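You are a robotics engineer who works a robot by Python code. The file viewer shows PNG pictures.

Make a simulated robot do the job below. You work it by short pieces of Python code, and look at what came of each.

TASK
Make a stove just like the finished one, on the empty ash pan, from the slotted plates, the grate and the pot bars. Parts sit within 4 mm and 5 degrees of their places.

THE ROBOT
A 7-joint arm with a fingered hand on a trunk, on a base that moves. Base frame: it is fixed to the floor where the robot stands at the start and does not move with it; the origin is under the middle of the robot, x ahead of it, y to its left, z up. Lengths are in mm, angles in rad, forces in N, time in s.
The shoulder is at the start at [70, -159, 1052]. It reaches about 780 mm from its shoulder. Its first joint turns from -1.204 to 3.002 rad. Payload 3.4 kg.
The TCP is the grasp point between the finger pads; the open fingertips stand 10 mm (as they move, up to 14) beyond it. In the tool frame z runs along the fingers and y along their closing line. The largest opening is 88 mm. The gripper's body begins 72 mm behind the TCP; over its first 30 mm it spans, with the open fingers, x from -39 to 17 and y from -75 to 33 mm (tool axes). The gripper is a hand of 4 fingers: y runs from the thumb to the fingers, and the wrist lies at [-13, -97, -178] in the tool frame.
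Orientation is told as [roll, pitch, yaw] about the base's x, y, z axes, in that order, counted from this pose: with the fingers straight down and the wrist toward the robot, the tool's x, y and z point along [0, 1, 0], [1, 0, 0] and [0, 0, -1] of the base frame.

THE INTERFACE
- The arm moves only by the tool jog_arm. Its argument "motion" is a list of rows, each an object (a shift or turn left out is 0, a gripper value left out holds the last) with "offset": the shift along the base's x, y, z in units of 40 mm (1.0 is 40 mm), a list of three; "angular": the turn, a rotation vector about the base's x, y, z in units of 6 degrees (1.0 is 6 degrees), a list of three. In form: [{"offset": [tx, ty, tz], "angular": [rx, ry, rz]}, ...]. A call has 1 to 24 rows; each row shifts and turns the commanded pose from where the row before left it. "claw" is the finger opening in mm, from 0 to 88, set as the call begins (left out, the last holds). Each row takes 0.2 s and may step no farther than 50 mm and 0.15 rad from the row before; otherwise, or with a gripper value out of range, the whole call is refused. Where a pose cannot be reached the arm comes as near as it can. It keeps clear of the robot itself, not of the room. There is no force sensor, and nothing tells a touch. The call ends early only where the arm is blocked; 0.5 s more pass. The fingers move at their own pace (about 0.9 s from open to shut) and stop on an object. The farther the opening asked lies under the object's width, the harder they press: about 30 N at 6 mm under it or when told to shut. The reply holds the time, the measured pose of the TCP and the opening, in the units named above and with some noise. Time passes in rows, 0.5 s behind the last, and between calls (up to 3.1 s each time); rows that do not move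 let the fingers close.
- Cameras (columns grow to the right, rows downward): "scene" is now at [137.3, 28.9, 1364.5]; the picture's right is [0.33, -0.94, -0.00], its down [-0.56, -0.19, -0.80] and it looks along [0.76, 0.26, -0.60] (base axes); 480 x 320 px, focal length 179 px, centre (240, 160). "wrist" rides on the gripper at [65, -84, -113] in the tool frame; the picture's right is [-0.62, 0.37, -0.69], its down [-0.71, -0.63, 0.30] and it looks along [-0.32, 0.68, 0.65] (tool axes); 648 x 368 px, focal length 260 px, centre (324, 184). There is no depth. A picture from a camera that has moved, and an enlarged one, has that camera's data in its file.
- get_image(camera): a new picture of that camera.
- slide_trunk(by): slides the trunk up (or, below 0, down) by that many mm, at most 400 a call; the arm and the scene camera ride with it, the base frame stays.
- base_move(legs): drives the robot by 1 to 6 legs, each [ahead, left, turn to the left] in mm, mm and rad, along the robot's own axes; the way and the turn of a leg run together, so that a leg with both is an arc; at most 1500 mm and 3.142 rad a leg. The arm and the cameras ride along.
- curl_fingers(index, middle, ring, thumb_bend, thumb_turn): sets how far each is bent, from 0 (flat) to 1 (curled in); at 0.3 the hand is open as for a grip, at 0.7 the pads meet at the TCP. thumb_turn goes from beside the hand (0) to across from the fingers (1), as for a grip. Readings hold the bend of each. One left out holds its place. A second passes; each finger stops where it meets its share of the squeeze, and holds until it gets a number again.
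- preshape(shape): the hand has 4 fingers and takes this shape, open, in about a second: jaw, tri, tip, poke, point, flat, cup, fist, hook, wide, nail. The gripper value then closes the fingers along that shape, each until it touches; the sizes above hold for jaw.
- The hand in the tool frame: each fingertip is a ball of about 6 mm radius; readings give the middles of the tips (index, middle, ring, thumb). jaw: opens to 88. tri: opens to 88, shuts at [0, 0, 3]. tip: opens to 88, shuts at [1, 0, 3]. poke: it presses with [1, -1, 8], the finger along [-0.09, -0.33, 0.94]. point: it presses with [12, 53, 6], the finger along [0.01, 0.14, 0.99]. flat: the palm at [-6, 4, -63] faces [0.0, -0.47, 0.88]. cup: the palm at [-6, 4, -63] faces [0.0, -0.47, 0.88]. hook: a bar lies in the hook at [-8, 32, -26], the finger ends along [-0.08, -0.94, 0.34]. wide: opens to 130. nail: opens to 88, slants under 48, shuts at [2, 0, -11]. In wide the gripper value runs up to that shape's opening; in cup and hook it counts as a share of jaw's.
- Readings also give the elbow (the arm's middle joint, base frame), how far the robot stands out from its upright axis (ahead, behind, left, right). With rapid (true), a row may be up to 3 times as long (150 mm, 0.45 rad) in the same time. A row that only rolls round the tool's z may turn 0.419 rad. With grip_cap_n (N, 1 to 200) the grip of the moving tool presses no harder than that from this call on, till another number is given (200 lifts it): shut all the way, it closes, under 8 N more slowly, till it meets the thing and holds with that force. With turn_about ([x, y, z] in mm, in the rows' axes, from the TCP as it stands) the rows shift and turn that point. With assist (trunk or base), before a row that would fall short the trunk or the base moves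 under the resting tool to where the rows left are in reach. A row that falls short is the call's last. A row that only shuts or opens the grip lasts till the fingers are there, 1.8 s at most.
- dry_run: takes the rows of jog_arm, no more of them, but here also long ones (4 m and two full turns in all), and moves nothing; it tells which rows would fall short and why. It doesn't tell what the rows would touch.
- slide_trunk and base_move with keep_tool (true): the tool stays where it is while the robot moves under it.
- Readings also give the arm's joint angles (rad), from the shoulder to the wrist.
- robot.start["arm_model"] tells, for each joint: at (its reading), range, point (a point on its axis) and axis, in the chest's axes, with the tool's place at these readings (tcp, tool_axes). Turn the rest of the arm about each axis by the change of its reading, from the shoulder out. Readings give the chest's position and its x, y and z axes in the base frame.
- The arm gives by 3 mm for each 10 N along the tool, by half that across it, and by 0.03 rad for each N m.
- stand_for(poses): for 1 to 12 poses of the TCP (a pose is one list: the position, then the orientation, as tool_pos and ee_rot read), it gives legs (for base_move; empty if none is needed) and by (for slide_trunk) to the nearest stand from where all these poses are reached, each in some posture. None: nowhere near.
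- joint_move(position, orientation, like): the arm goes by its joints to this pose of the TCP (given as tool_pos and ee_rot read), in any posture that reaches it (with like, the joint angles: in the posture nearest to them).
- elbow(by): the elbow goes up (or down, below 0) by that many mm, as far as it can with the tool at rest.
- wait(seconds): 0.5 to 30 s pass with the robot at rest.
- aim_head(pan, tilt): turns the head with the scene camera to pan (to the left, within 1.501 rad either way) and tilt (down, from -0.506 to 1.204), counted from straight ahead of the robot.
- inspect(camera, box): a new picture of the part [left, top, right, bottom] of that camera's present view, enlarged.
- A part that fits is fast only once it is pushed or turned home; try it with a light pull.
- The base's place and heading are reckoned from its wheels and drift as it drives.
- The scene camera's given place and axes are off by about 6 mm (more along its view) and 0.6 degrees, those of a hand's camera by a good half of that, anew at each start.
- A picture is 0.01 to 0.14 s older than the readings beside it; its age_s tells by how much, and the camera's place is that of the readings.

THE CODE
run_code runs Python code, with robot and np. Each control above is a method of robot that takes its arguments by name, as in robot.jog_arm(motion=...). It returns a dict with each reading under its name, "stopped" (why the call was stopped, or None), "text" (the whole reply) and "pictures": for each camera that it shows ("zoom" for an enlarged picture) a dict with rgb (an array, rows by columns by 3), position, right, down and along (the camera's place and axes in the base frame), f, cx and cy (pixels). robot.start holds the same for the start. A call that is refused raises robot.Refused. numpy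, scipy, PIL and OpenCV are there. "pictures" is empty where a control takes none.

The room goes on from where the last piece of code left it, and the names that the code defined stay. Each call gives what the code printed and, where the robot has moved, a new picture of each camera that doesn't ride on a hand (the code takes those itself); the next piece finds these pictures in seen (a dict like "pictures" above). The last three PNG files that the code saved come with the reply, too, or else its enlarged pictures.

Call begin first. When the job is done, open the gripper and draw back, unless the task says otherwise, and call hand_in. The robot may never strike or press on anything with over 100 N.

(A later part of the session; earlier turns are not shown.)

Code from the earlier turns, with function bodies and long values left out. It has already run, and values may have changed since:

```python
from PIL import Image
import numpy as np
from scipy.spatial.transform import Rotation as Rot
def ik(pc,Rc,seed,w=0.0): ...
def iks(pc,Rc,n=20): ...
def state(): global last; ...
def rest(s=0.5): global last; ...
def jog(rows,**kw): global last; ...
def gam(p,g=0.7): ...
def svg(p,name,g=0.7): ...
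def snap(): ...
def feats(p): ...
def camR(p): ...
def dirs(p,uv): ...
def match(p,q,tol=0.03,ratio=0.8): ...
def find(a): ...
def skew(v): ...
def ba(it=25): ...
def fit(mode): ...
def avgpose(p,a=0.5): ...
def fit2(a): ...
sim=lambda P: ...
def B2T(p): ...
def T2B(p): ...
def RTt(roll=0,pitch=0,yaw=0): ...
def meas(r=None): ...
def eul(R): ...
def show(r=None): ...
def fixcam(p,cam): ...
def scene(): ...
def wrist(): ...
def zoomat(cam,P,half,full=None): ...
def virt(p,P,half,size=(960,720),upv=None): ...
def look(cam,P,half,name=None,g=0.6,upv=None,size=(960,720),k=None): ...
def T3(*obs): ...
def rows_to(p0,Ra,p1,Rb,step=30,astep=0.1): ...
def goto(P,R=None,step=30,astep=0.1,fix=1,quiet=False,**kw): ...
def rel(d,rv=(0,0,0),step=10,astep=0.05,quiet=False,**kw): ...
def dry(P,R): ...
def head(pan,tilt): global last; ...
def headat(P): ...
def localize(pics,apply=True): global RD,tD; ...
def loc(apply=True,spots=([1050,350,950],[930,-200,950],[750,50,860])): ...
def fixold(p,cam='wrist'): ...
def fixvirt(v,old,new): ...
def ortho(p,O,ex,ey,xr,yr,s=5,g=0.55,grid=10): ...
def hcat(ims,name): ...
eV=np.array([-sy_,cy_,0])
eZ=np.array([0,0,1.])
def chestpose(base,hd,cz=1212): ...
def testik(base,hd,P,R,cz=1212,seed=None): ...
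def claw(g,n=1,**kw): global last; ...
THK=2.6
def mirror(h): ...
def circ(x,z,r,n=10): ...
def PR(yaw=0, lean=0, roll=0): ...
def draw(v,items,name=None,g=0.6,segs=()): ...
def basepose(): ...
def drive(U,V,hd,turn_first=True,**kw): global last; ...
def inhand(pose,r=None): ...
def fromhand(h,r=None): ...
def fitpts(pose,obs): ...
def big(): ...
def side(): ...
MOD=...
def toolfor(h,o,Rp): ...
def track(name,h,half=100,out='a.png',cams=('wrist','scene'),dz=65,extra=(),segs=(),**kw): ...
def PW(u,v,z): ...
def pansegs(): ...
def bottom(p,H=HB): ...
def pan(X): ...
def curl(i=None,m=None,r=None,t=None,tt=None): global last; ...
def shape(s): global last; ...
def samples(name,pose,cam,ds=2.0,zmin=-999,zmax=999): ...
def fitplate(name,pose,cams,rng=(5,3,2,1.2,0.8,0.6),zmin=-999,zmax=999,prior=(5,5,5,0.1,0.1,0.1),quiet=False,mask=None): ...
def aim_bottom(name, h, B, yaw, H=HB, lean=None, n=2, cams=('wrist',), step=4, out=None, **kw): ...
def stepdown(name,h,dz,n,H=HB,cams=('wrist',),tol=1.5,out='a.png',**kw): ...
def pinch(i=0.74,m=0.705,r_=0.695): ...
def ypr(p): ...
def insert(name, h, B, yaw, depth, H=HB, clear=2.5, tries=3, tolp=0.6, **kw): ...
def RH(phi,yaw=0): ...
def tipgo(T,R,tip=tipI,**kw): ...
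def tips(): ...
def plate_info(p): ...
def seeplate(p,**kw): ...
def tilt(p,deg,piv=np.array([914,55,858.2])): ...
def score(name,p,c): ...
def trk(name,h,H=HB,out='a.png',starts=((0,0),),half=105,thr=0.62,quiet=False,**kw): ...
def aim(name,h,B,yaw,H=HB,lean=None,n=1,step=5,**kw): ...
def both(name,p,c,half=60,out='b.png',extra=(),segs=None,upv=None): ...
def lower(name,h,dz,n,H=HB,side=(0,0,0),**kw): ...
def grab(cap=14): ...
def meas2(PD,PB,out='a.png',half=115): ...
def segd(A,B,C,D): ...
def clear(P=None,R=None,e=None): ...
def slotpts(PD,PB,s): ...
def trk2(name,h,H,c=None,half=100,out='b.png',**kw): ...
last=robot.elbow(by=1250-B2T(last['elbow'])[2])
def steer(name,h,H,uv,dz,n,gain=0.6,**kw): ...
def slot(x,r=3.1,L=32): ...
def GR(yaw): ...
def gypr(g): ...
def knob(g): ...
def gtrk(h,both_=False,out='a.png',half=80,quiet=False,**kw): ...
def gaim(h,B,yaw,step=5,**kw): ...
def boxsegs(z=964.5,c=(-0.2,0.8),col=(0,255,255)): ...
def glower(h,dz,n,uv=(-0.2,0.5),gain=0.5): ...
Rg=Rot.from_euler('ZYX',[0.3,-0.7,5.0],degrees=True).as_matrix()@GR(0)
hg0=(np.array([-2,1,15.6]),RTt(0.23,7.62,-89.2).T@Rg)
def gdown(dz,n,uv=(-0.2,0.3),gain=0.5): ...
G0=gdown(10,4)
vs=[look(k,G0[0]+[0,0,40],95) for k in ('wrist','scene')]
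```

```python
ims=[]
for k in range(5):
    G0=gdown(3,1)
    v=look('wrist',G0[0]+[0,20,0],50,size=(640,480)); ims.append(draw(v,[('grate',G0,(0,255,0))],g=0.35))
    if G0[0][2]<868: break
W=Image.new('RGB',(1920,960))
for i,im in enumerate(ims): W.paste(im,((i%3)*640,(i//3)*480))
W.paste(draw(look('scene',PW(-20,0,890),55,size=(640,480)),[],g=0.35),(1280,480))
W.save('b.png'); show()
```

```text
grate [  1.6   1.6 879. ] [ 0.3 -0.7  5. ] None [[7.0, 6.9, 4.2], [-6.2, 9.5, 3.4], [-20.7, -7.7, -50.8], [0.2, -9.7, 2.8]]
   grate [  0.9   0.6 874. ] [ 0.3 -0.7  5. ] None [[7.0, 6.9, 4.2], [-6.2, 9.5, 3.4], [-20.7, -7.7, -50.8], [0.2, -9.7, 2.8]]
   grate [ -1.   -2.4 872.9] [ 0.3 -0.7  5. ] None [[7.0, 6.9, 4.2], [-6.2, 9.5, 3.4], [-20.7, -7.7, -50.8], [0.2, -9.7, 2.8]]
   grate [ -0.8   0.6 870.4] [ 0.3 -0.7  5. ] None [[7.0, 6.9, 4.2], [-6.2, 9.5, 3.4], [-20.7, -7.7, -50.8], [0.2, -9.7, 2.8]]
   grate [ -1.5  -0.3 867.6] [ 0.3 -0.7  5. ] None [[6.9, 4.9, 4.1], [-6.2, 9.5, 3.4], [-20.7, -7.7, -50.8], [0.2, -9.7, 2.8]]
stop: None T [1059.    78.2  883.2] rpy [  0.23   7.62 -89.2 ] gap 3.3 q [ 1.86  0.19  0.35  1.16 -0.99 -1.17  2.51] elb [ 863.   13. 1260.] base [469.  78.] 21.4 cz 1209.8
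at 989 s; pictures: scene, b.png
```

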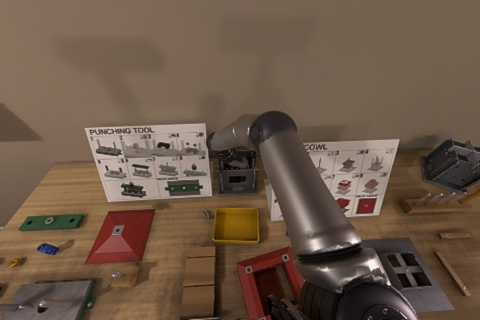

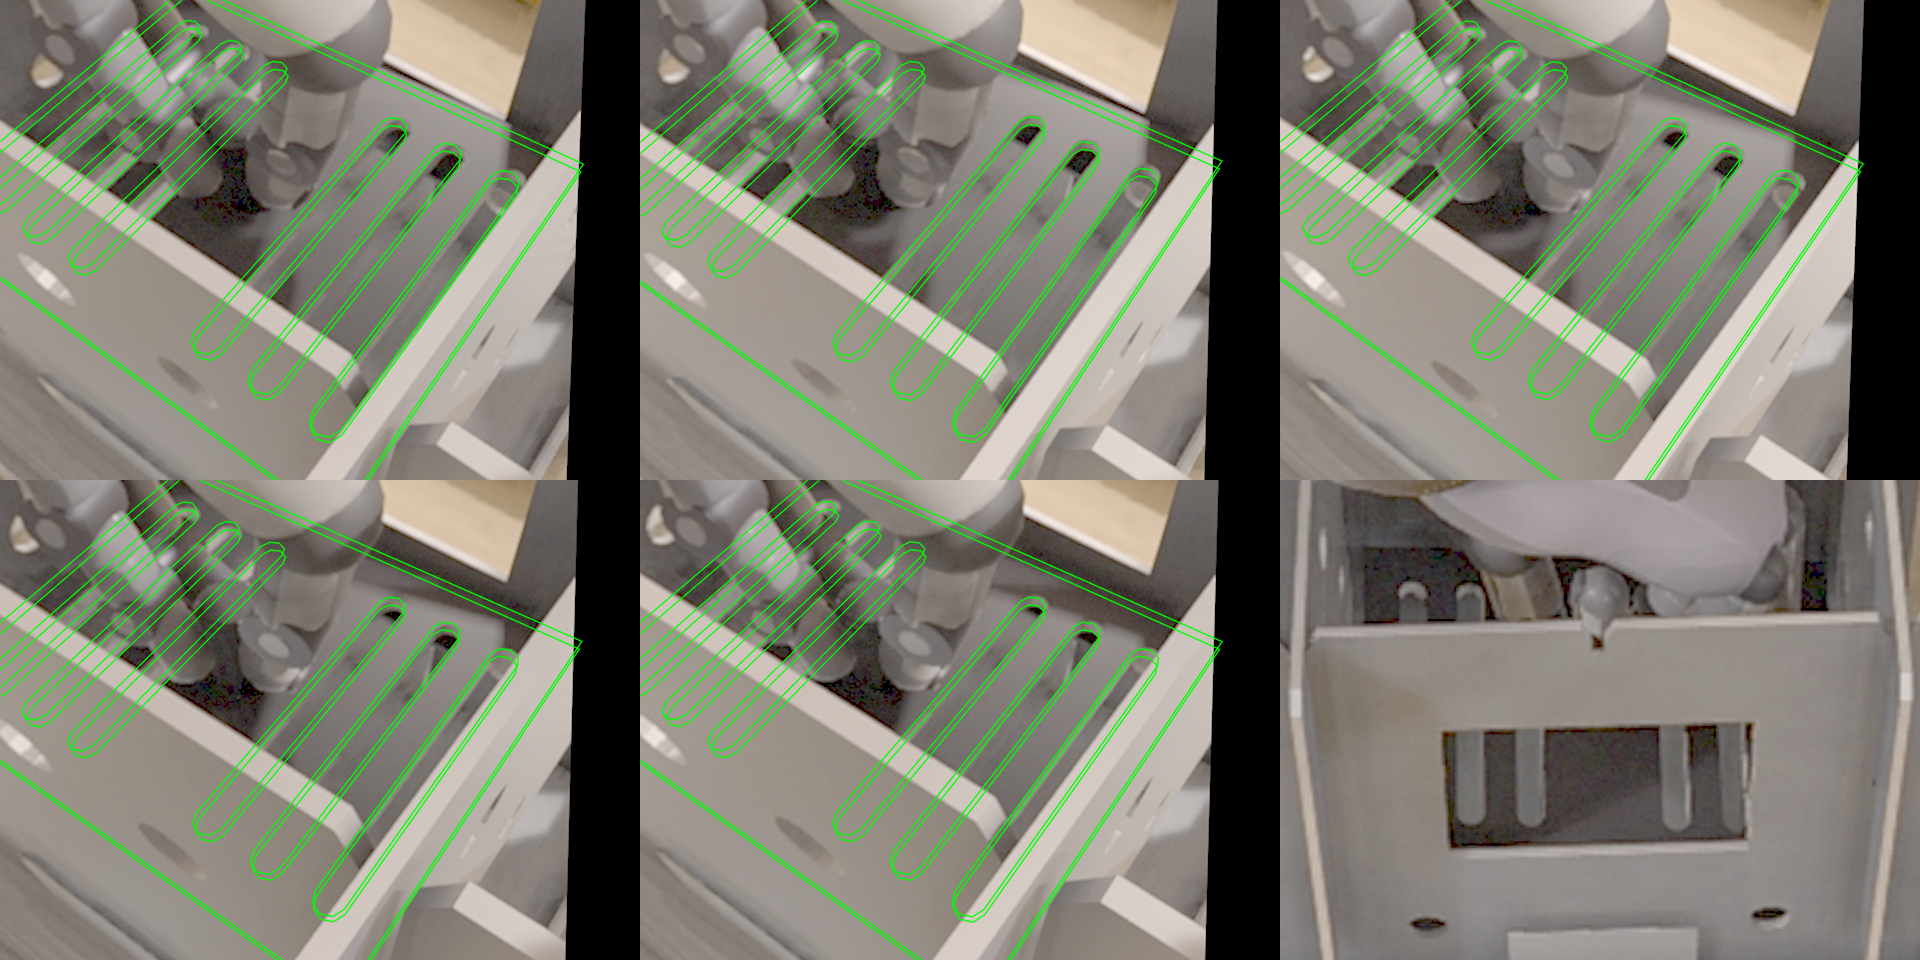

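```python
G0=gdown(2,1,gain=0.3)
b=look('scene',PW(-10,0,880),60); a=look('wrist',G0[0]+[0,20,0],50)
Gt=(PW(-0.2,0.8,867.5),GR(0.3))
hcat([draw(a,[('grate',Gt,(0,255,0))],g=0.35),draw(b,[('grate',Gt,(0,255,0))],g=0.35)],'b.png'); show()
```

```text
grate [ -1.7  -0.4 865.2] [ 0.3 -0.7  4.9] None [[6.4, 6.8, 3.2], [-6.2, 9.5, 3.4], [-20.7, -7.7, -50.8], [0.2, -10.7, 1.8]]
stop: None T [1058.8   78.1  880.8] rpy [  0.23   7.51 -89.2 ] gap 3.4 q [ 1.84  0.18  0.35  1.15 -0.99 -1.17  2.51] elb [ 862.   16. 1258.] base [469.  78.] 21.4 cz 1209.8
at 989 s; pictures: scene, b.png
```

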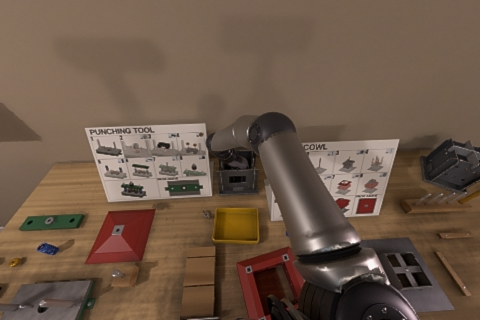

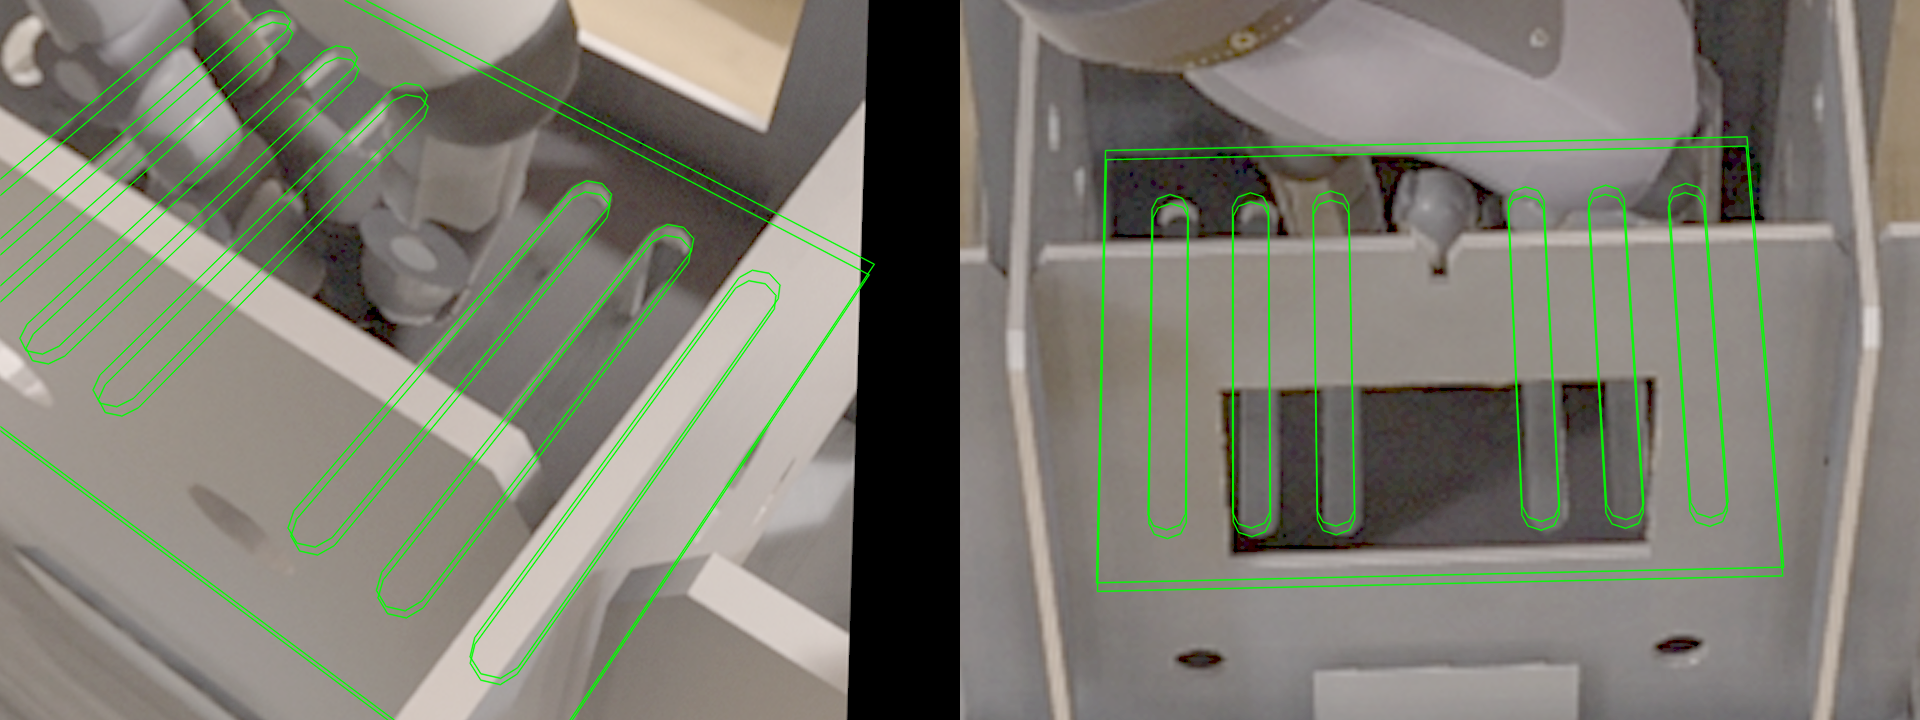

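```python
rel([0.5,0.5,0.6],quiet=True)
claw(22,3); print(last['fingertips'])
rel([0,0.5,25],step=4)
rel([0,0,80],step=8)
rel([0,-10,30],step=10)
vs=[look(k,PW(0,0,900),90) for k in ('wrist','scene')]
hcat([draw(v,[],g=0.4) for v in vs],'c.png')
hcat([draw(v,[('grate',Gt,(0,255,0))],g=0.4,segs=knob(Gt)+boxsegs()) for v in vs],'b.png')
```

```text
[[6.8, 16.4, 3.1], [-6.6, 17.1, 2.6], [-20.9, -5.9, -47.3], [0.4, -17.9, 2.4]]
stop: None T [1062.4   80.1  906.3] rpy [  0.23   7.62 -89.2 ] gap 22.1 q [ 1.91  0.19  0.35  1.19 -0.97 -1.2   2.5 ] elb [ 860.   14. 1275.] base [469.  78.] 21.4 cz 1209.8
stop: None T [1059.9   78.3  986.6] rpy [  0.23   7.68 -89.31] gap 22.1 q [ 2.11  0.22  0.37  1.28 -0.94 -1.31  2.45] elb [ 846.   -2. 1329.] base [469.  78.] 21.4 cz 1211.5
stop: None T [1060.2   71.3 1016.1] rpy [  0.23   7.51 -89.2 ] gap 22.1 q [ 2.18  0.26  0.38  1.31 -0.95 -1.36  2.43] elb [ 839.  -14. 1346.] base [469.  78.] 21.4 cz 1211.8
at 997 s; pictures: scene, c.png, b.png
```

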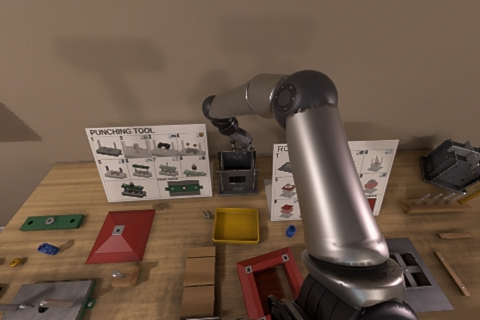

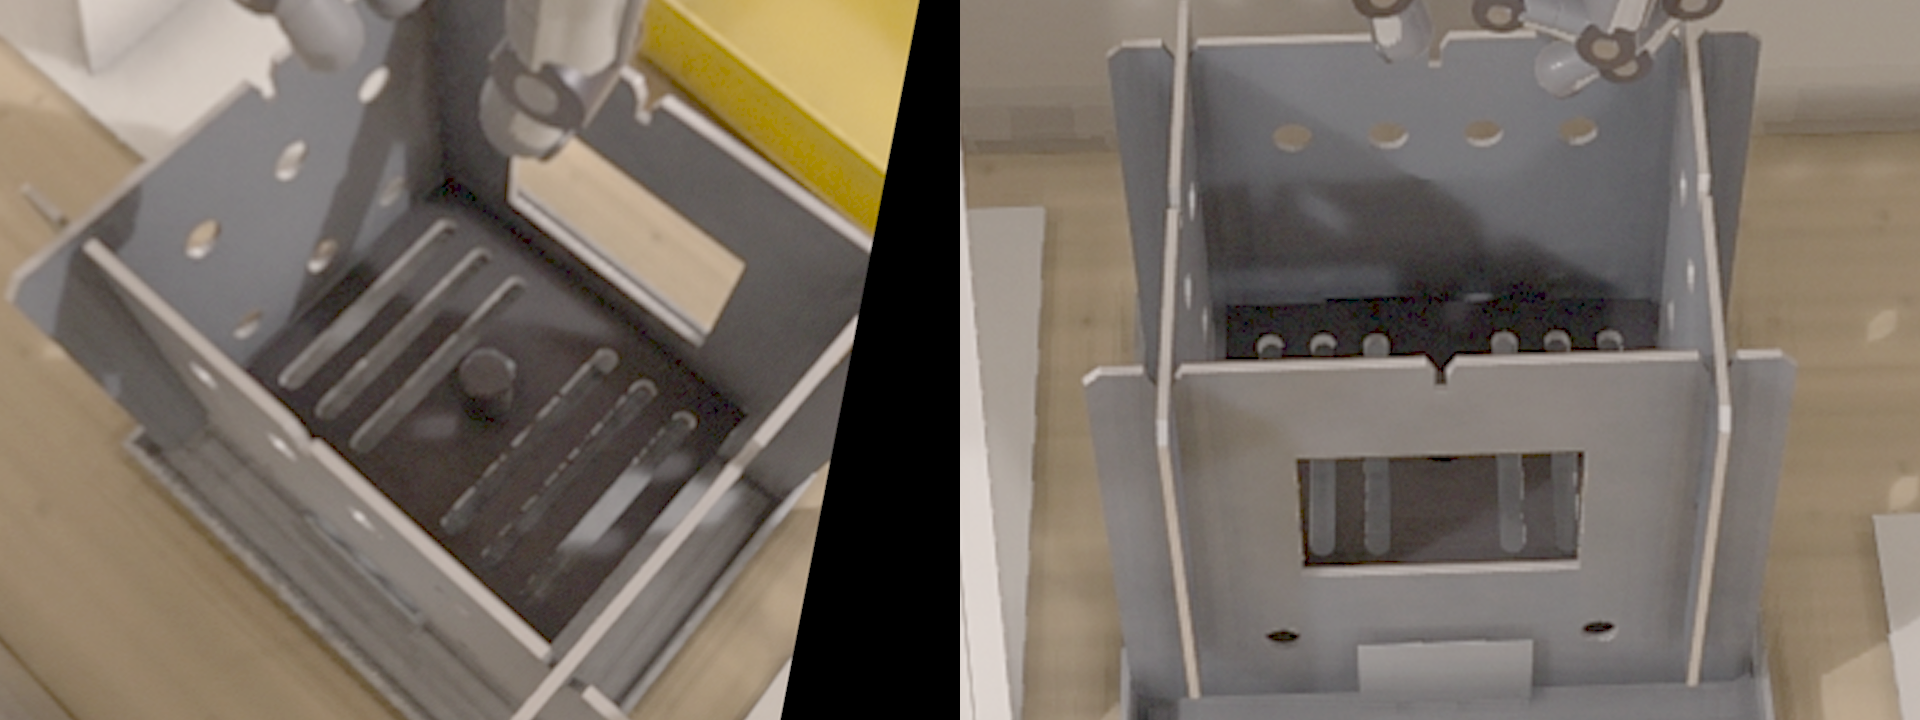

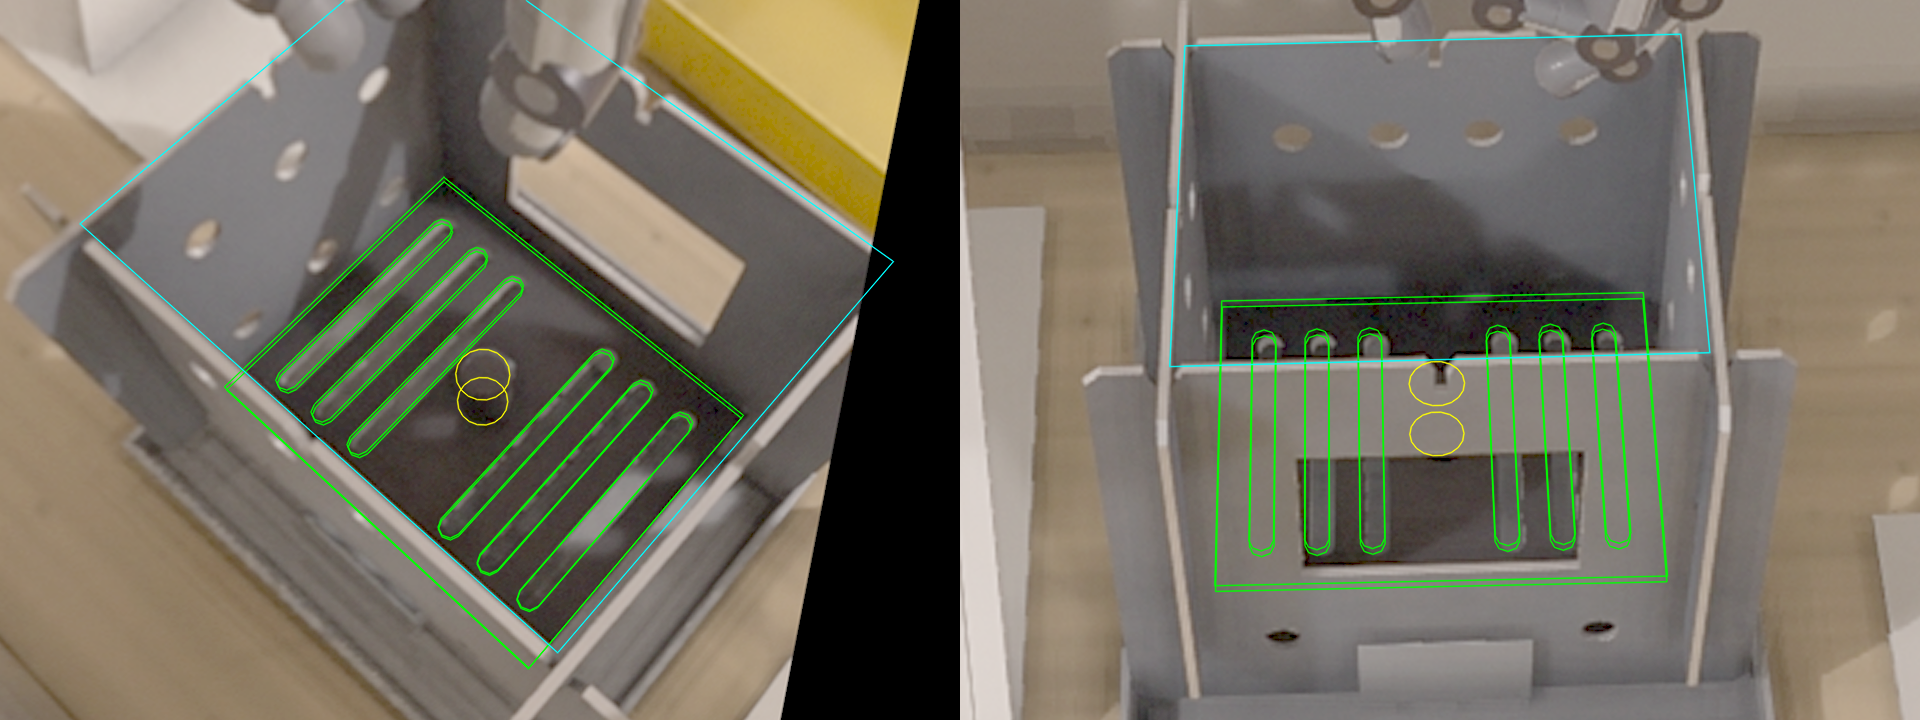

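```python
goto([930,80,1050],RTt(0,3,-70),step=25,fix=0)
goto([858,240,1040],RTt(0,0,17),step=25,astep=0.12,fix=0)
last=robot.elbow(by=1250-B2T(last['elbow'])[2]); show()
claw(30)
drive(190,-260,5,turn_first=False)
headat([900,-100,880]); loc(); show()
goto([606,-224,940],RTt(0,0,0.6),step=20)
headat([620,-224,860])
vs=[look(k,[606,-224,845],95) for k in ('wrist','scene')]
hcat([draw(v,[]) for v in vs],'b.png')
```

```text
stop: None T [ 929.    78.3 1050.7] rpy [  0.06   3.32 -70.  ] gap 22.1 q [ 2.57  0.24  0.43  2.01 -1.07 -1.24  2.58] elb [ 776.  -32. 1429.] base [469.  78.] 21.4 cz 1211.3
stop: None T [ 861.6  240.9 1040.8] rpy [-0.23 -0.29 16.97] gap 22.1 q [ 2.57  0.13  0.72  2.23 -1.77 -0.77  2.08] elb [ 759.    2. 1435.] base [469.  78.] 21.4 cz 1210.1
stop: None T [ 861.9  240.9 1040.5] rpy [-0.11 -0.29 16.92] gap 22.1 q [ 1.76  0.57  1.43  2.23 -2.11 -1.56  1.76] elb [ 868.  -70. 1254.] base [469.  78.] 21.4 cz 1207.7
stop: None T [ 610.1 -218.7 1040.9] rpy [-0.11 -0.11  0.19] gap 29.0 q [ 1.76  0.57  1.43  2.23 -2.1  -1.56  1.76] elb [ 527. -520. 1250.] base [ 192. -262.] 4.6 cz 1207.4
localize: dyaw -0.37 deg, d -0.3 -5.4; inliers 517 of 1103, med 1.23
stop: None T [ 608.2 -221.9 1041.2] rpy [-0.11 -0.11 -0.18] gap 29.0 q [ 1.76  0.57  1.43  2.23 -2.1  -1.56  1.76] elb [ 524. -523. 1250.] base [ 190. -263.] 4.2 cz 1207.6
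stop: None T [ 606.3 -223.1  940.9] rpy [-0.17  0.    0.74] gap 29.1 q [ 1.63  0.53  1.23  2.2  -2.36 -1.44  1.87] elb [ 529. -517. 1209.] base [ 190. -263.] 4.2 cz 1201.7
at 1014 s; pictures: scene, b.png
```

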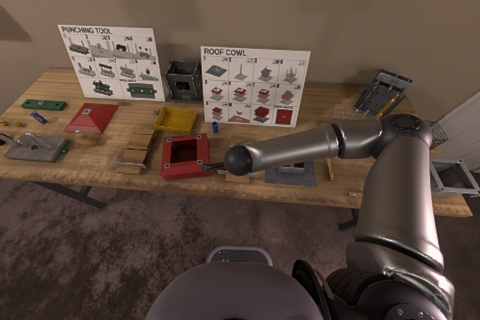

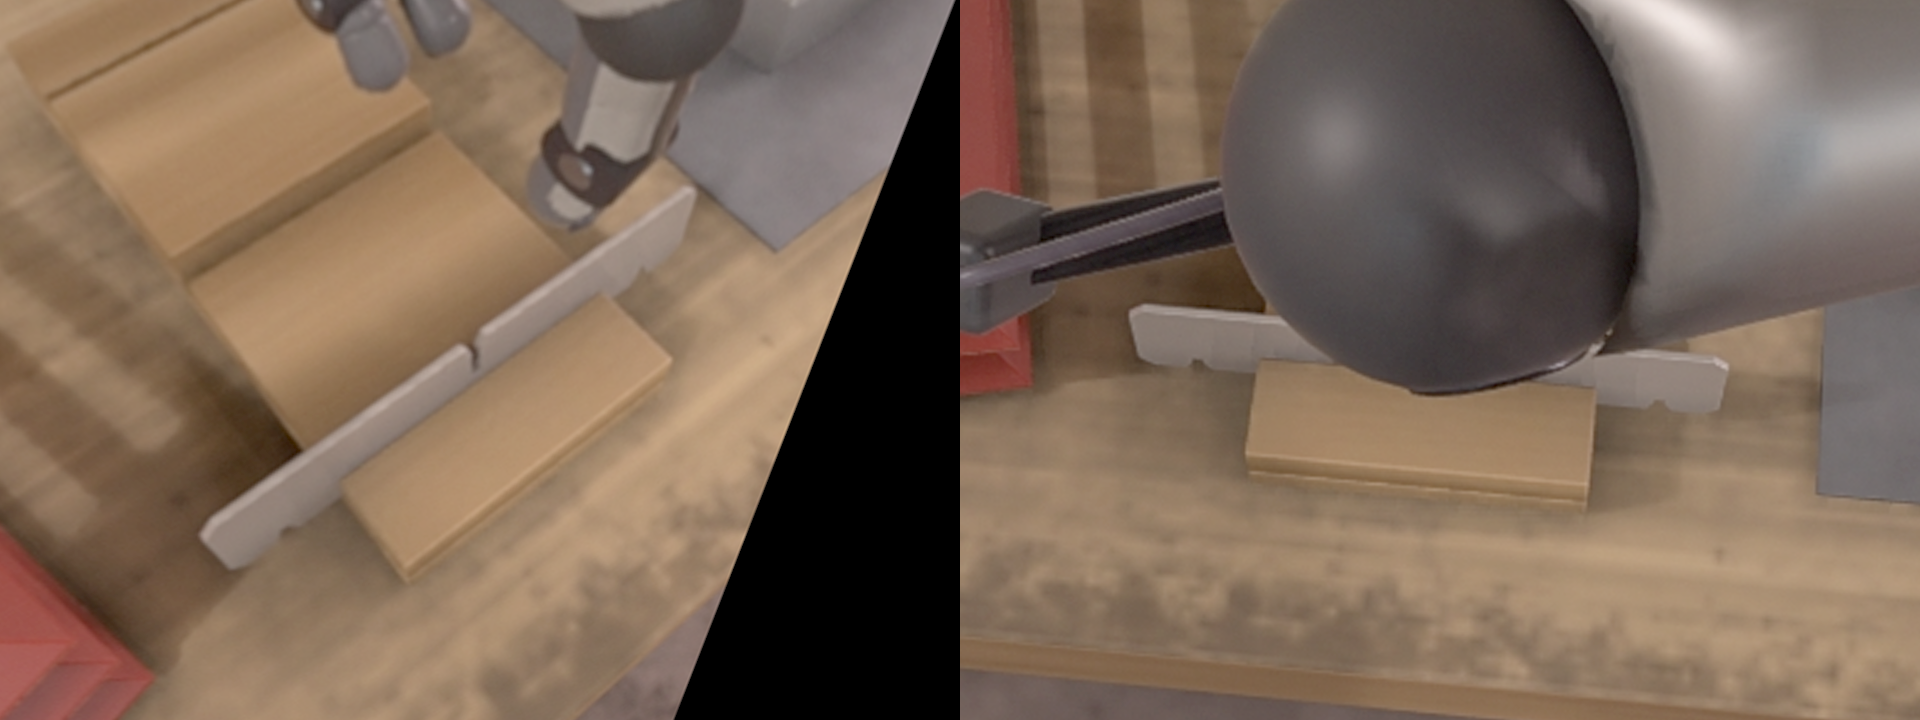

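```python
headat([900,-100,880]); loc(); loc(); headat([620,-224,860])
goto([606,-224,940],RTt(0,0,0.6),step=20,fix=0,quiet=True)
v1=look('wrist',[606,-224,845],90); 
goto([575,-250,905],RTt(0,0,0.6),step=15,fix=0); rest(0.5)
v2=look('wrist',[606,-224,845],90); v3=look('scene',[606,-224,845],90)
hcat([draw(v,[]) for v in (v1,v2)],'b.png'); draw(v3,[],'a.png')
```

```text
localize: dyaw -0.02 deg, d 0.1 -0.2; inliers 537 of 1104, med 1.10
localize: dyaw 0.02 deg, d -0.2 0.0; inliers 517 of 1142, med 1.19
stop: None T [ 575.  -249.9  906.4] rpy [ 0.06 -0.46  0.73] gap 29.1 q [ 1.57  0.59  1.11  2.3  -2.52 -1.46  1.97] elb [ 526. -531. 1186.] base [ 190. -263.] 4.2 cz 1201.7
at 1020 s; pictures: scene, b.png, a.png
```

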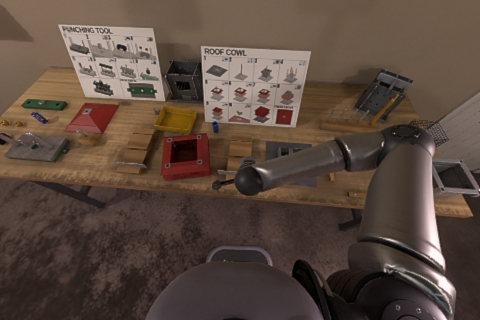

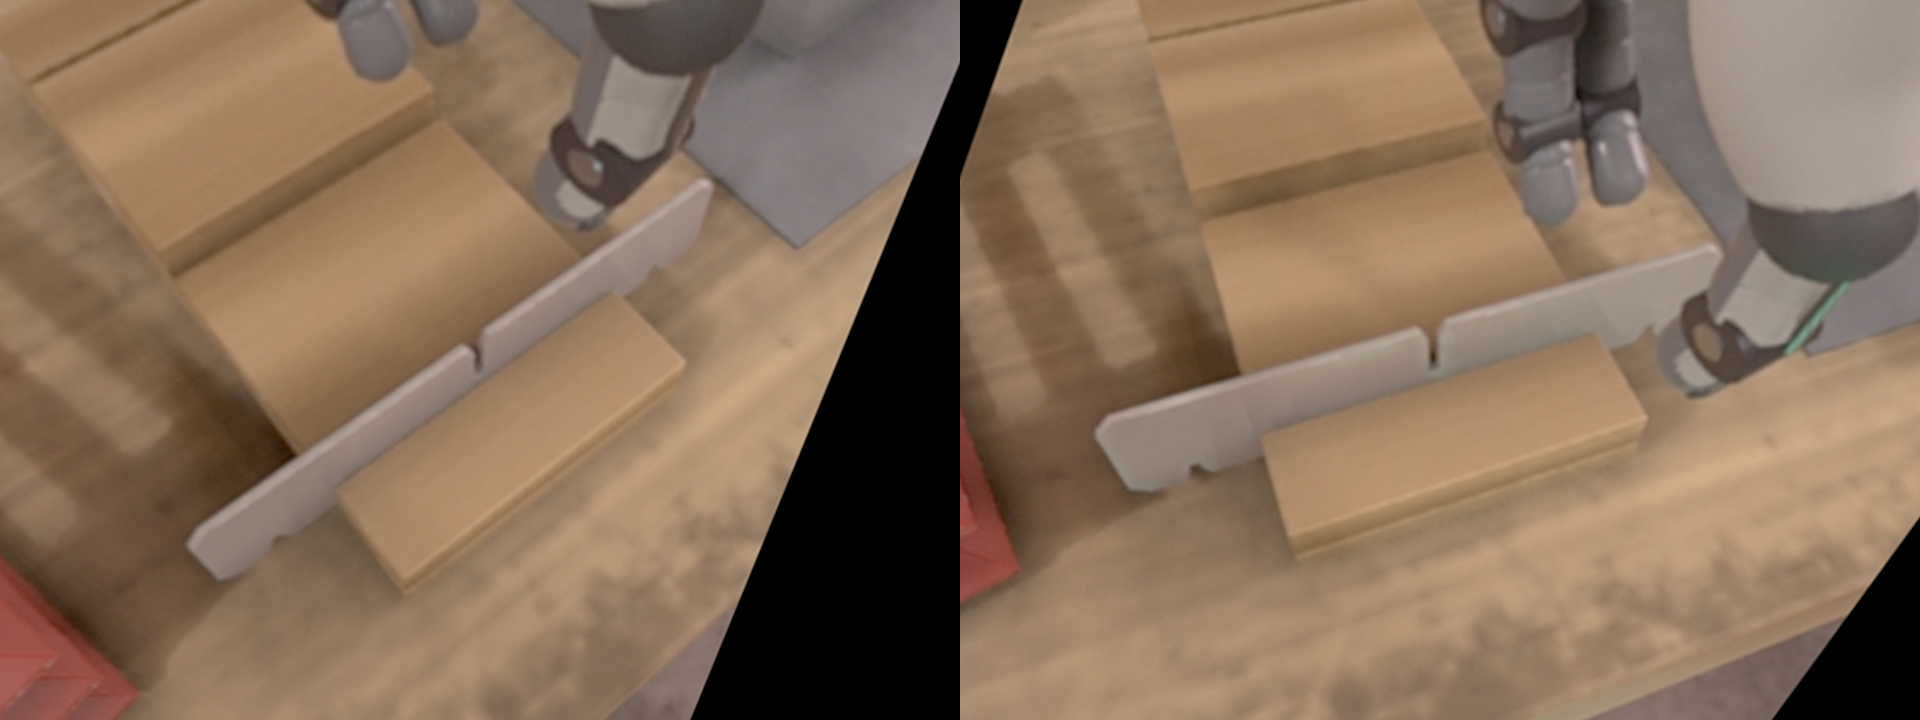

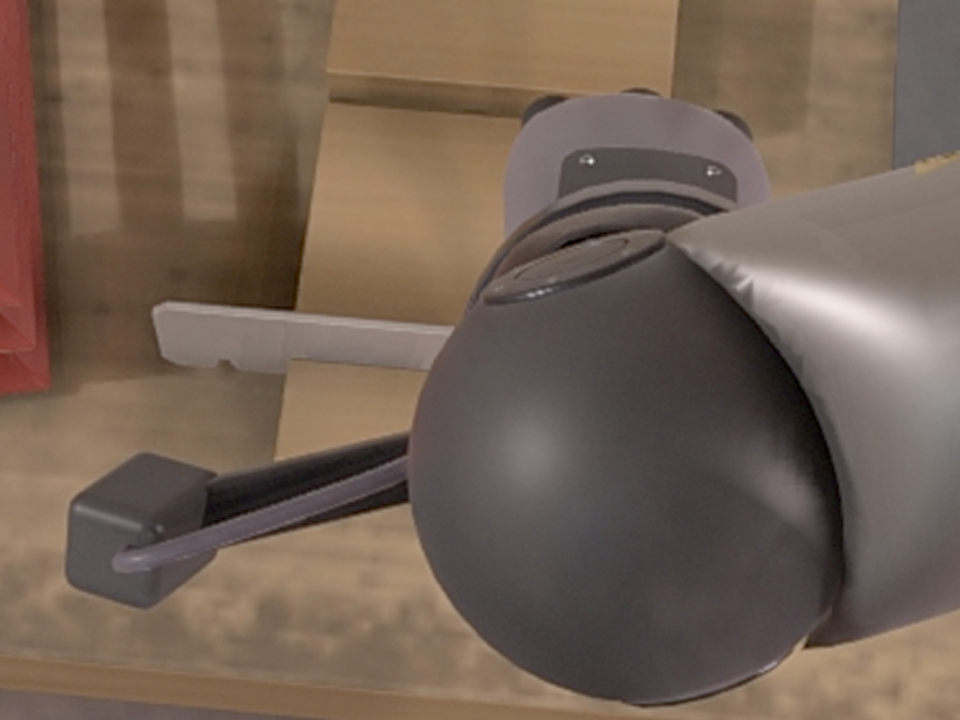

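```python
s0=vs[1]
print('left top',T3((v1,203,527),(v2,1112-960,413),(v3,166,305),(s0,1143-960,307)))
print('right top',T3((v1,706,182),(v2,1709-960,248),(s0,1716-960,357)))
print('slot left',T3((v1,464,348),(v2,1416-960,330)))
print('slot right',T3((v1,484,335),(v2,1445-960,323)))
print('left bottom',T3((v1,221,579),(v2,1133-960,489),(v3,175,364)))
print('block TL',T3((v1,338,491),(v2,1264-960,434),(v3,291,360),(s0,1258-960,360)))
print('block TR',T3((v1,616,292),(v2,1596-960,338)))
print('block FL',T3((v1,404,579),(v2,1293-960,541),(s0,1247-960,453)))
hcat([ortho(v,[604.5,-223.5,858],-eV,eZ,(-90,90),(-40,10),5) for v in (v1,v2)],'b.png')
```

```text
left top (array([ 601.9, -148.2,  866.5]), [array([-1.9, -0.5]), array([-5.6,  0.5]), array([2.9, 0.8]), array([2.2, 1.7])])
right top (array([ 605.3, -295.2,  861.8]), [array([-3.5, -2.2]), array([ 1. , -2.3]), array([-0.5,  5.4])])
slot left (array([ 602.9, -217. ,  864.1]), [array([ 0.2, -0.3]), array([-0.2,  0.2])])
slot right (array([ 604. , -224. ,  861.9]), [array([ 1.5, -2.1]), array([-2. ,  1.7])])
left bottom (array([ 603.1, -144.5,  831.1]), [array([ 2.7, -2.6]), array([3.1, 1.5]), array([-5.4, -2.2])])
block TL (array([ 599.5, -177. ,  846. ]), [array([-0.6, -3.6]), array([-3.7, -0.9]), array([-1. ,  2.5]), array([2. , 2.4])])
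block TR (array([ 601. , -265.2,  842.4]), [array([-0.5,  0.6]), array([ 0.6, -0.5])])
block FL (array([ 573.8, -177.2,  841.8]), [array([-0.1, -0.7]), array([-3.2, -4.3]), array([0.8, 5. ])])
at 1020 s; pictures: b.png
```

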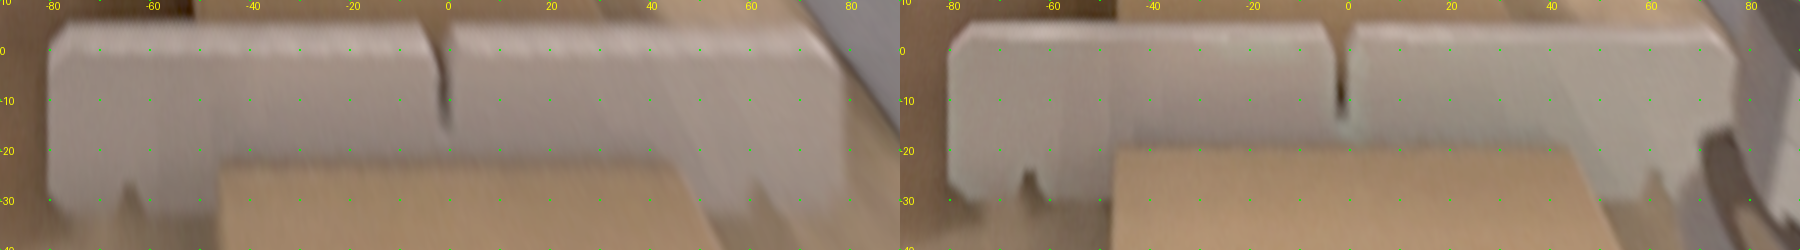

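```python
def barmodel(L,H,xn,dn,top,ds=15):
    # outline counter-clockwise, origin at top centre
    bot=[(-L,-H+3.5),(-L+3.5,-H)]
    def nt(x,d): return [(x-4,-H),(x-1.5,-H+3.5),(x-1.5,-H+d),(x+1.5,-H+d),(x+1.5,-H+3.5),(x+4,-H)]
    bot+=nt(-xn,dn)+([] if top else nt(0,ds))+nt(xn,dn)+[(L-3.5,-H),(L,-H+3.5)]
    tp=[(L,-4),(L-4,0)]+([(4,0),(1.5,-4),(1.5,-ds),(-1.5,-ds),(-1.5,-4),(-4,0)] if top else [])+[(-L+4,0),(-L,-4)]
    return [bot+tp]
MOD['lbar']=barmodel(78,31,61.5,5.5,True)
mk=lambda c,P,X:(np.abs(P[:,1])>50)|(P[:,2]>-17)
pb=fitplate('lbar',(np.array([604.5,-222,860.]),PR(0.7,-2.5)),[v1,v2,s0],mask=mk,prior=(5,5,5,0.05,0.05,0.05))
goto([604,-222,885],RTt(0,0,0.6),step=12)
v4=look('wrist',[606,-224,845],80)
pb=fitplate('lbar',pb,[v1,v2,v4],mask=mk,prior=(5,5,5,0.05,0.05,0.05))
pb1=fitplate('lbar',pb,[v4],mask=mk,prior=(5,5,5,0.05,0.05,0.05))
hcat([draw(v,[('lbar',pb,(0,255,0))]) for v in (v2,v4)],'b.png')
```

```text
lbar top [ 605.5 -221.4  863.6] yaw,lean,roll [0.73 3.86 0.5 ] n [127, 122, 86] med 0.16
stop: None T [ 605.8 -223.   884.8] rpy [-0.34  0.17  0.33] gap 29.1 q [ 1.53  0.48  1.12  2.11 -2.5  -1.39  1.94] elb [ 533. -503. 1179.] base [ 190. -263.] 4.2 cz 1201.7
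lbar top [ 605.6 -221.6  863.2] yaw,lean,roll [0.99 4.51 0.66] n [129, 122, 92] med 0.14
lbar top [ 605.2 -220.6  863.7] yaw,lean,roll [1.25 4.49 0.8 ] n [100] med 0.11
at 1022 s; pictures: scene, b.png
```

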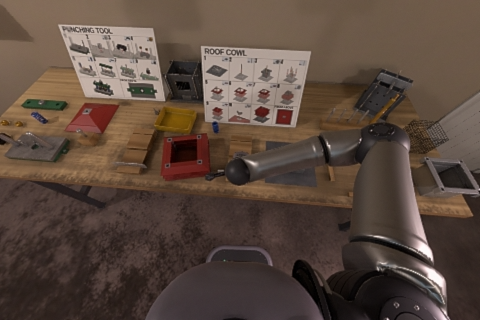

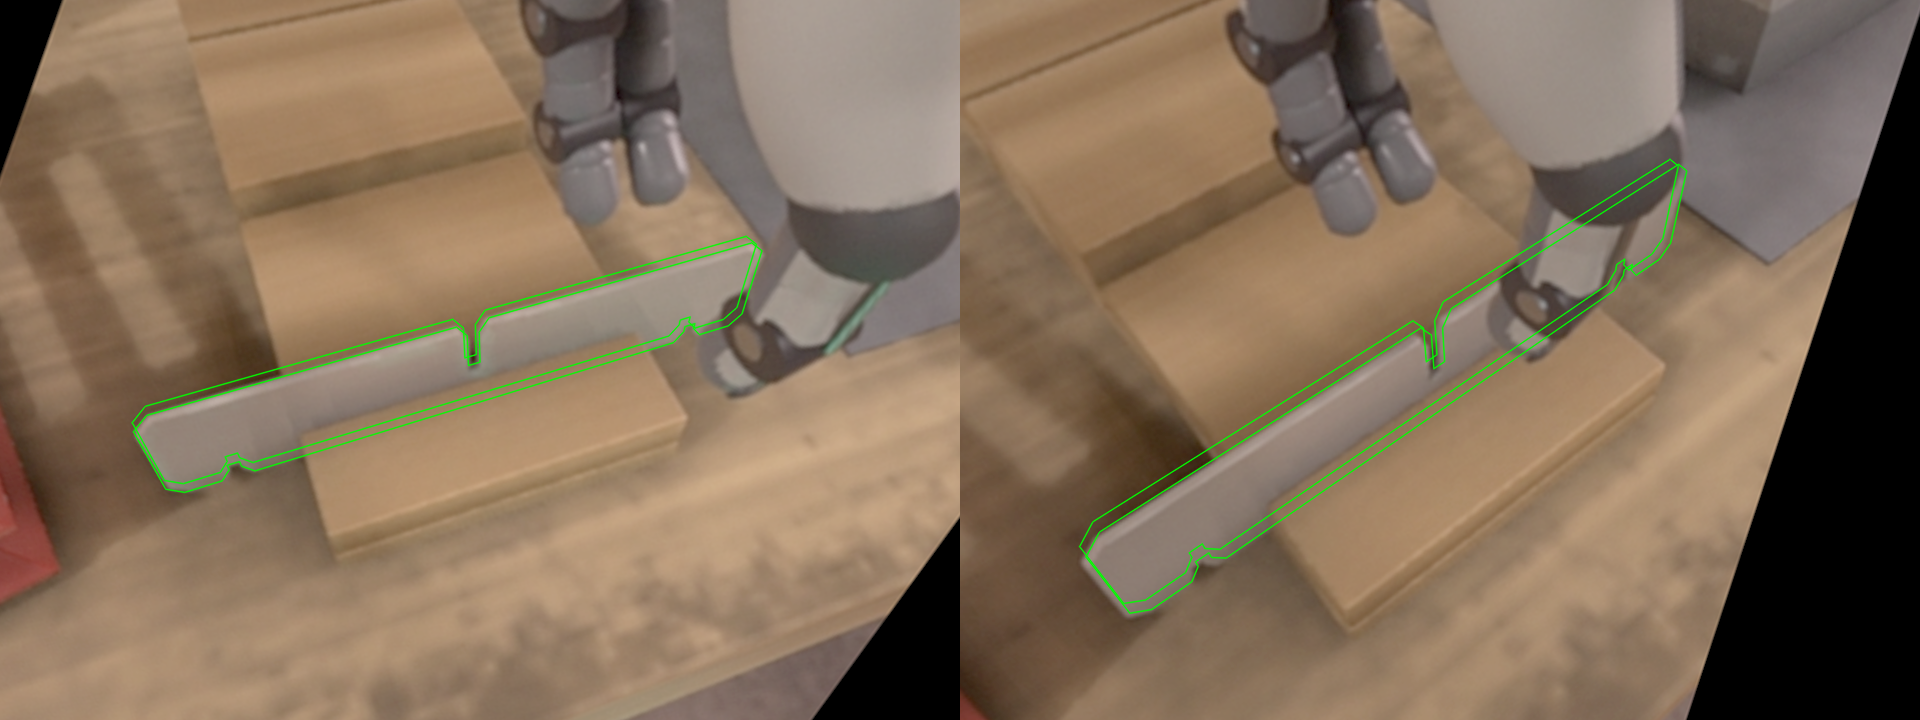

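```python
SIL={'lbar','ubar'}
def samples(name,pose,cam,ds=2.0,zmin=-999,zmax=999):
    o,R=pose; c=R.T@(cam['position']-o); s=np.sign(c[0]); P=[];Tn=[];Nn=[]
    for lp in MOD[name]:
        lp=np.array(lp,float)
        for a,b in zip(lp,np.roll(lp,-1,0)):
            L=np.linalg.norm(b-a)
            if L<1: continue
            t=(b-a)/L; nrm=np.array([t[1],-t[0]]); k=np.arange(1.5,L-1.4,ds) if L>6 else np.array([L/2])
            q=a+k[:,None]*t; q=q[(q[:,1]>=zmin)&(q[:,1]<=zmax)]
            if not len(q): continue
            vis=nrm@(c[1:]-(a+b)/2)>0; upw=(R@[0,*nrm])[2]>0.45 and name not in SIL
            P.append(np.c_[np.full(len(q),(-s if (vis and not upw) else s)*THK/2),q]); Tn.append(np.tile([0,*t],(len(q),1))); Nn.append(np.tile([0,*nrm],(len(q),1)))
    return np.vstack(P),np.vstack(Tn),np.vstack(Nn)
for L,H in [(78,31),(79,30),(79.5,30),(79.5,32)]:
    MOD['lbar']=barmodel(L,H,61.5,5.5,True)
    pb=fitplate('lbar',(np.array([604,-222,860.]),PR(0.7,-1)),[v1,v2,v4,s0],mask=mk,prior=(5,5,5,0.05,0.05,0.05))
    print(L,H,[round(score('lbar',pb,v),2) for v in (v1,v2,v4)])
MOD['lbar']=barmodel(79.5,30,61.5,5.5,True)
pb=fitplate('lbar',(np.array([604,-222,860.]),PR(0.7,-1)),[v1,v2,v4,s0],mask=mk,prior=(5,5,5,0.05,0.05,0.05))
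pb1=fitplate('lbar',pb,[v4],mask=mk,prior=(5,5,5,0.05,0.05,0.05))
hcat([draw(v,[('lbar',pb,(0,255,0))]) for v in (v2,v4)],'b.png')
```

```text
lbar top [ 603.8 -221.4  861.9] yaw,lean,roll [ 0.83 -0.57  0.55] n [128, 121, 99, 84] med 0.16
78 31 [np.float64(0.83), np.float64(0.8), np.float64(0.71)]
lbar top [ 604.1 -221.7  861.5] yaw,lean,roll [1.17 0.48 1.06] n [127, 113, 96, 70] med 0.15
79 30 [np.float64(0.83), np.float64(0.77), np.float64(0.7)]
lbar top [ 604.4 -222.   861.1] yaw,lean,roll [1.39 0.55 1.36] n [121, 114, 96, 72] med 0.16
79.5 30 [np.float64(0.8), np.float64(0.77), np.float64(0.7)]
lbar top [ 604.2 -222.   861.4] yaw,lean,roll [ 1.03 -1.49  0.88] n [130, 112, 95, 72] med 0.16
79.5 32 [np.float64(0.82), np.float64(0.77), np.float64(0.7)]
lbar top [ 604.4 -222.   861.1] yaw,lean,roll [1.39 0.55 1.36] n [121, 114, 96, 72] med 0.16
lbar top [ 606.1 -221.8  858.2] yaw,lean,roll [1.2  1.83 0.88] n [100] med 0.02
at 1022 s; pictures: b.png
```

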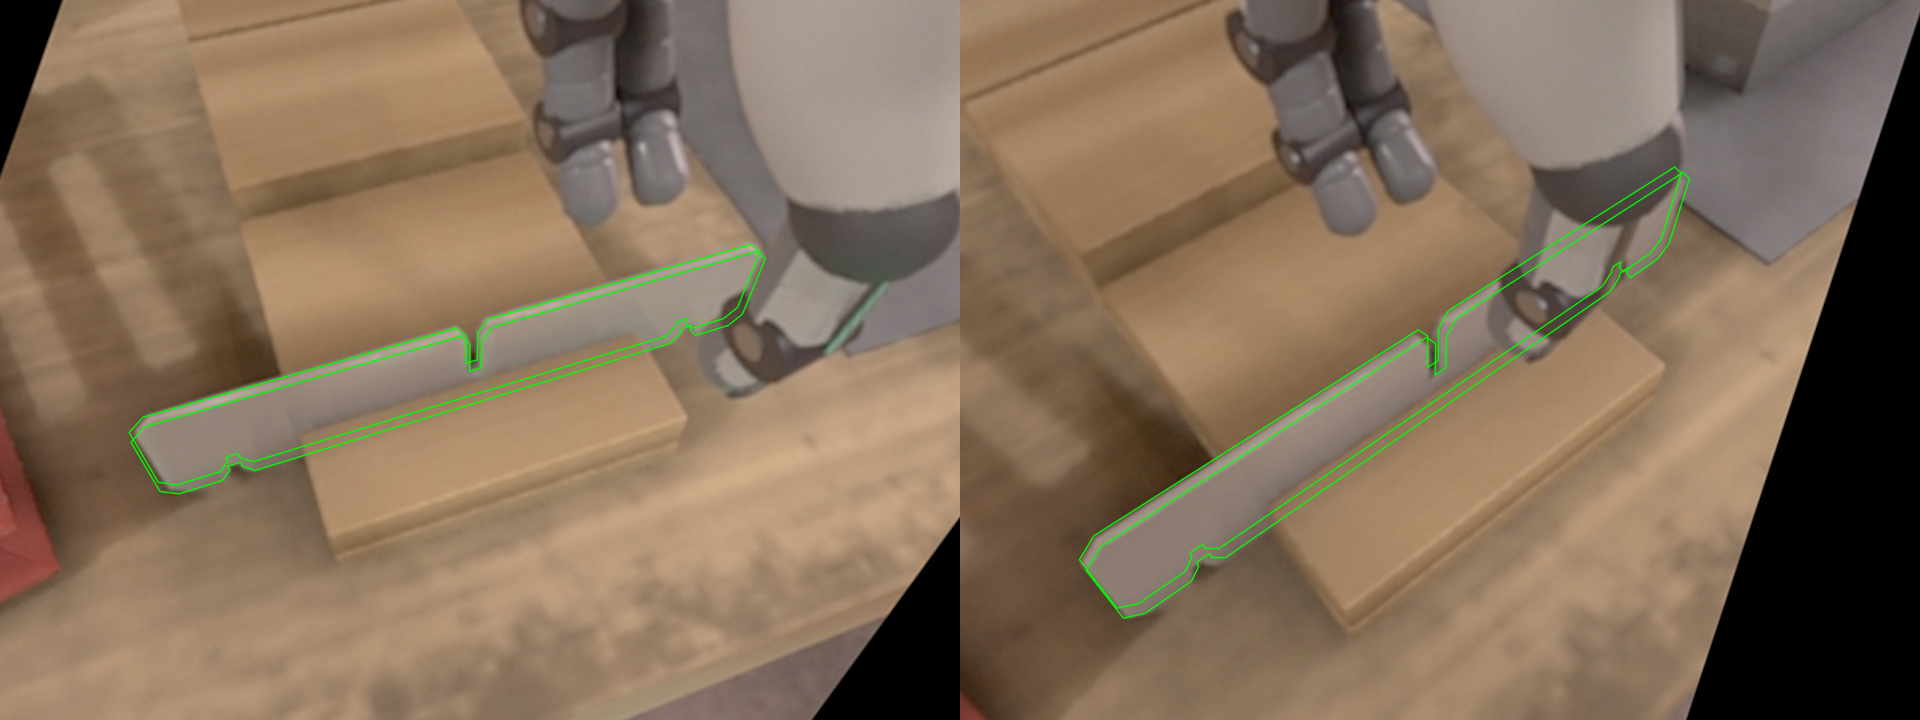

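```python
HBAR=31.5
MOD['lbar']=barmodel(78,HBAR,61.5,5.5,True)
BP=dict(prior=(5,5,5,0.05,0.08,0.08))
goto([604.8,-221.5,865],RTt(0,0,0.8),step=8)
goto([604.8,-221.5,854],RTt(0,0,0.8),step=4,fix=0); print(tips())
a=look('wrist',[604,-222,850],80)
pb=fitplate('lbar',(np.array([604,-221.5,861.5]),PR(0.8,-1)),[a],mask=mk,prior=(3,3,1,0.02,0.03,0.03))
draw(a,[('lbar',pb,(0,255,0))],'a.png'); print(inhand(pb)[0])
```

```text
stop: None T [ 605.  -220.8  864.6] rpy [ 0.17 -0.11  0.73] gap 29.1 q [ 1.49  0.46  1.09  2.08 -2.56 -1.36  1.97] elb [ 533. -501. 1170.] base [ 190. -263.] 4.2 cz 1201.7
stop: None T [ 603.8 -221.3  853.6] rpy [ 0.17 -0.11  0.73] gap 29.1 q [ 1.47  0.45  1.07  2.06 -2.58 -1.34  1.98] elb [ 533. -498. 1161.] base [ 190. -263.] 4.2 cz 1201.7
[[ 624.794 -213.127  850.666]
 [ 625.19  -228.525  851.02 ]
 [ 598.065 -242.422  900.825]
 [ 581.892 -221.279  851.857]]
lbar top [ 604.  -220.4  861.6] yaw,lean,roll [0.88 0.05 0.47] n [98] med 0.0
[ 0.961  0.19  -7.949]
at 1024 s; pictures: scene, a.png
```

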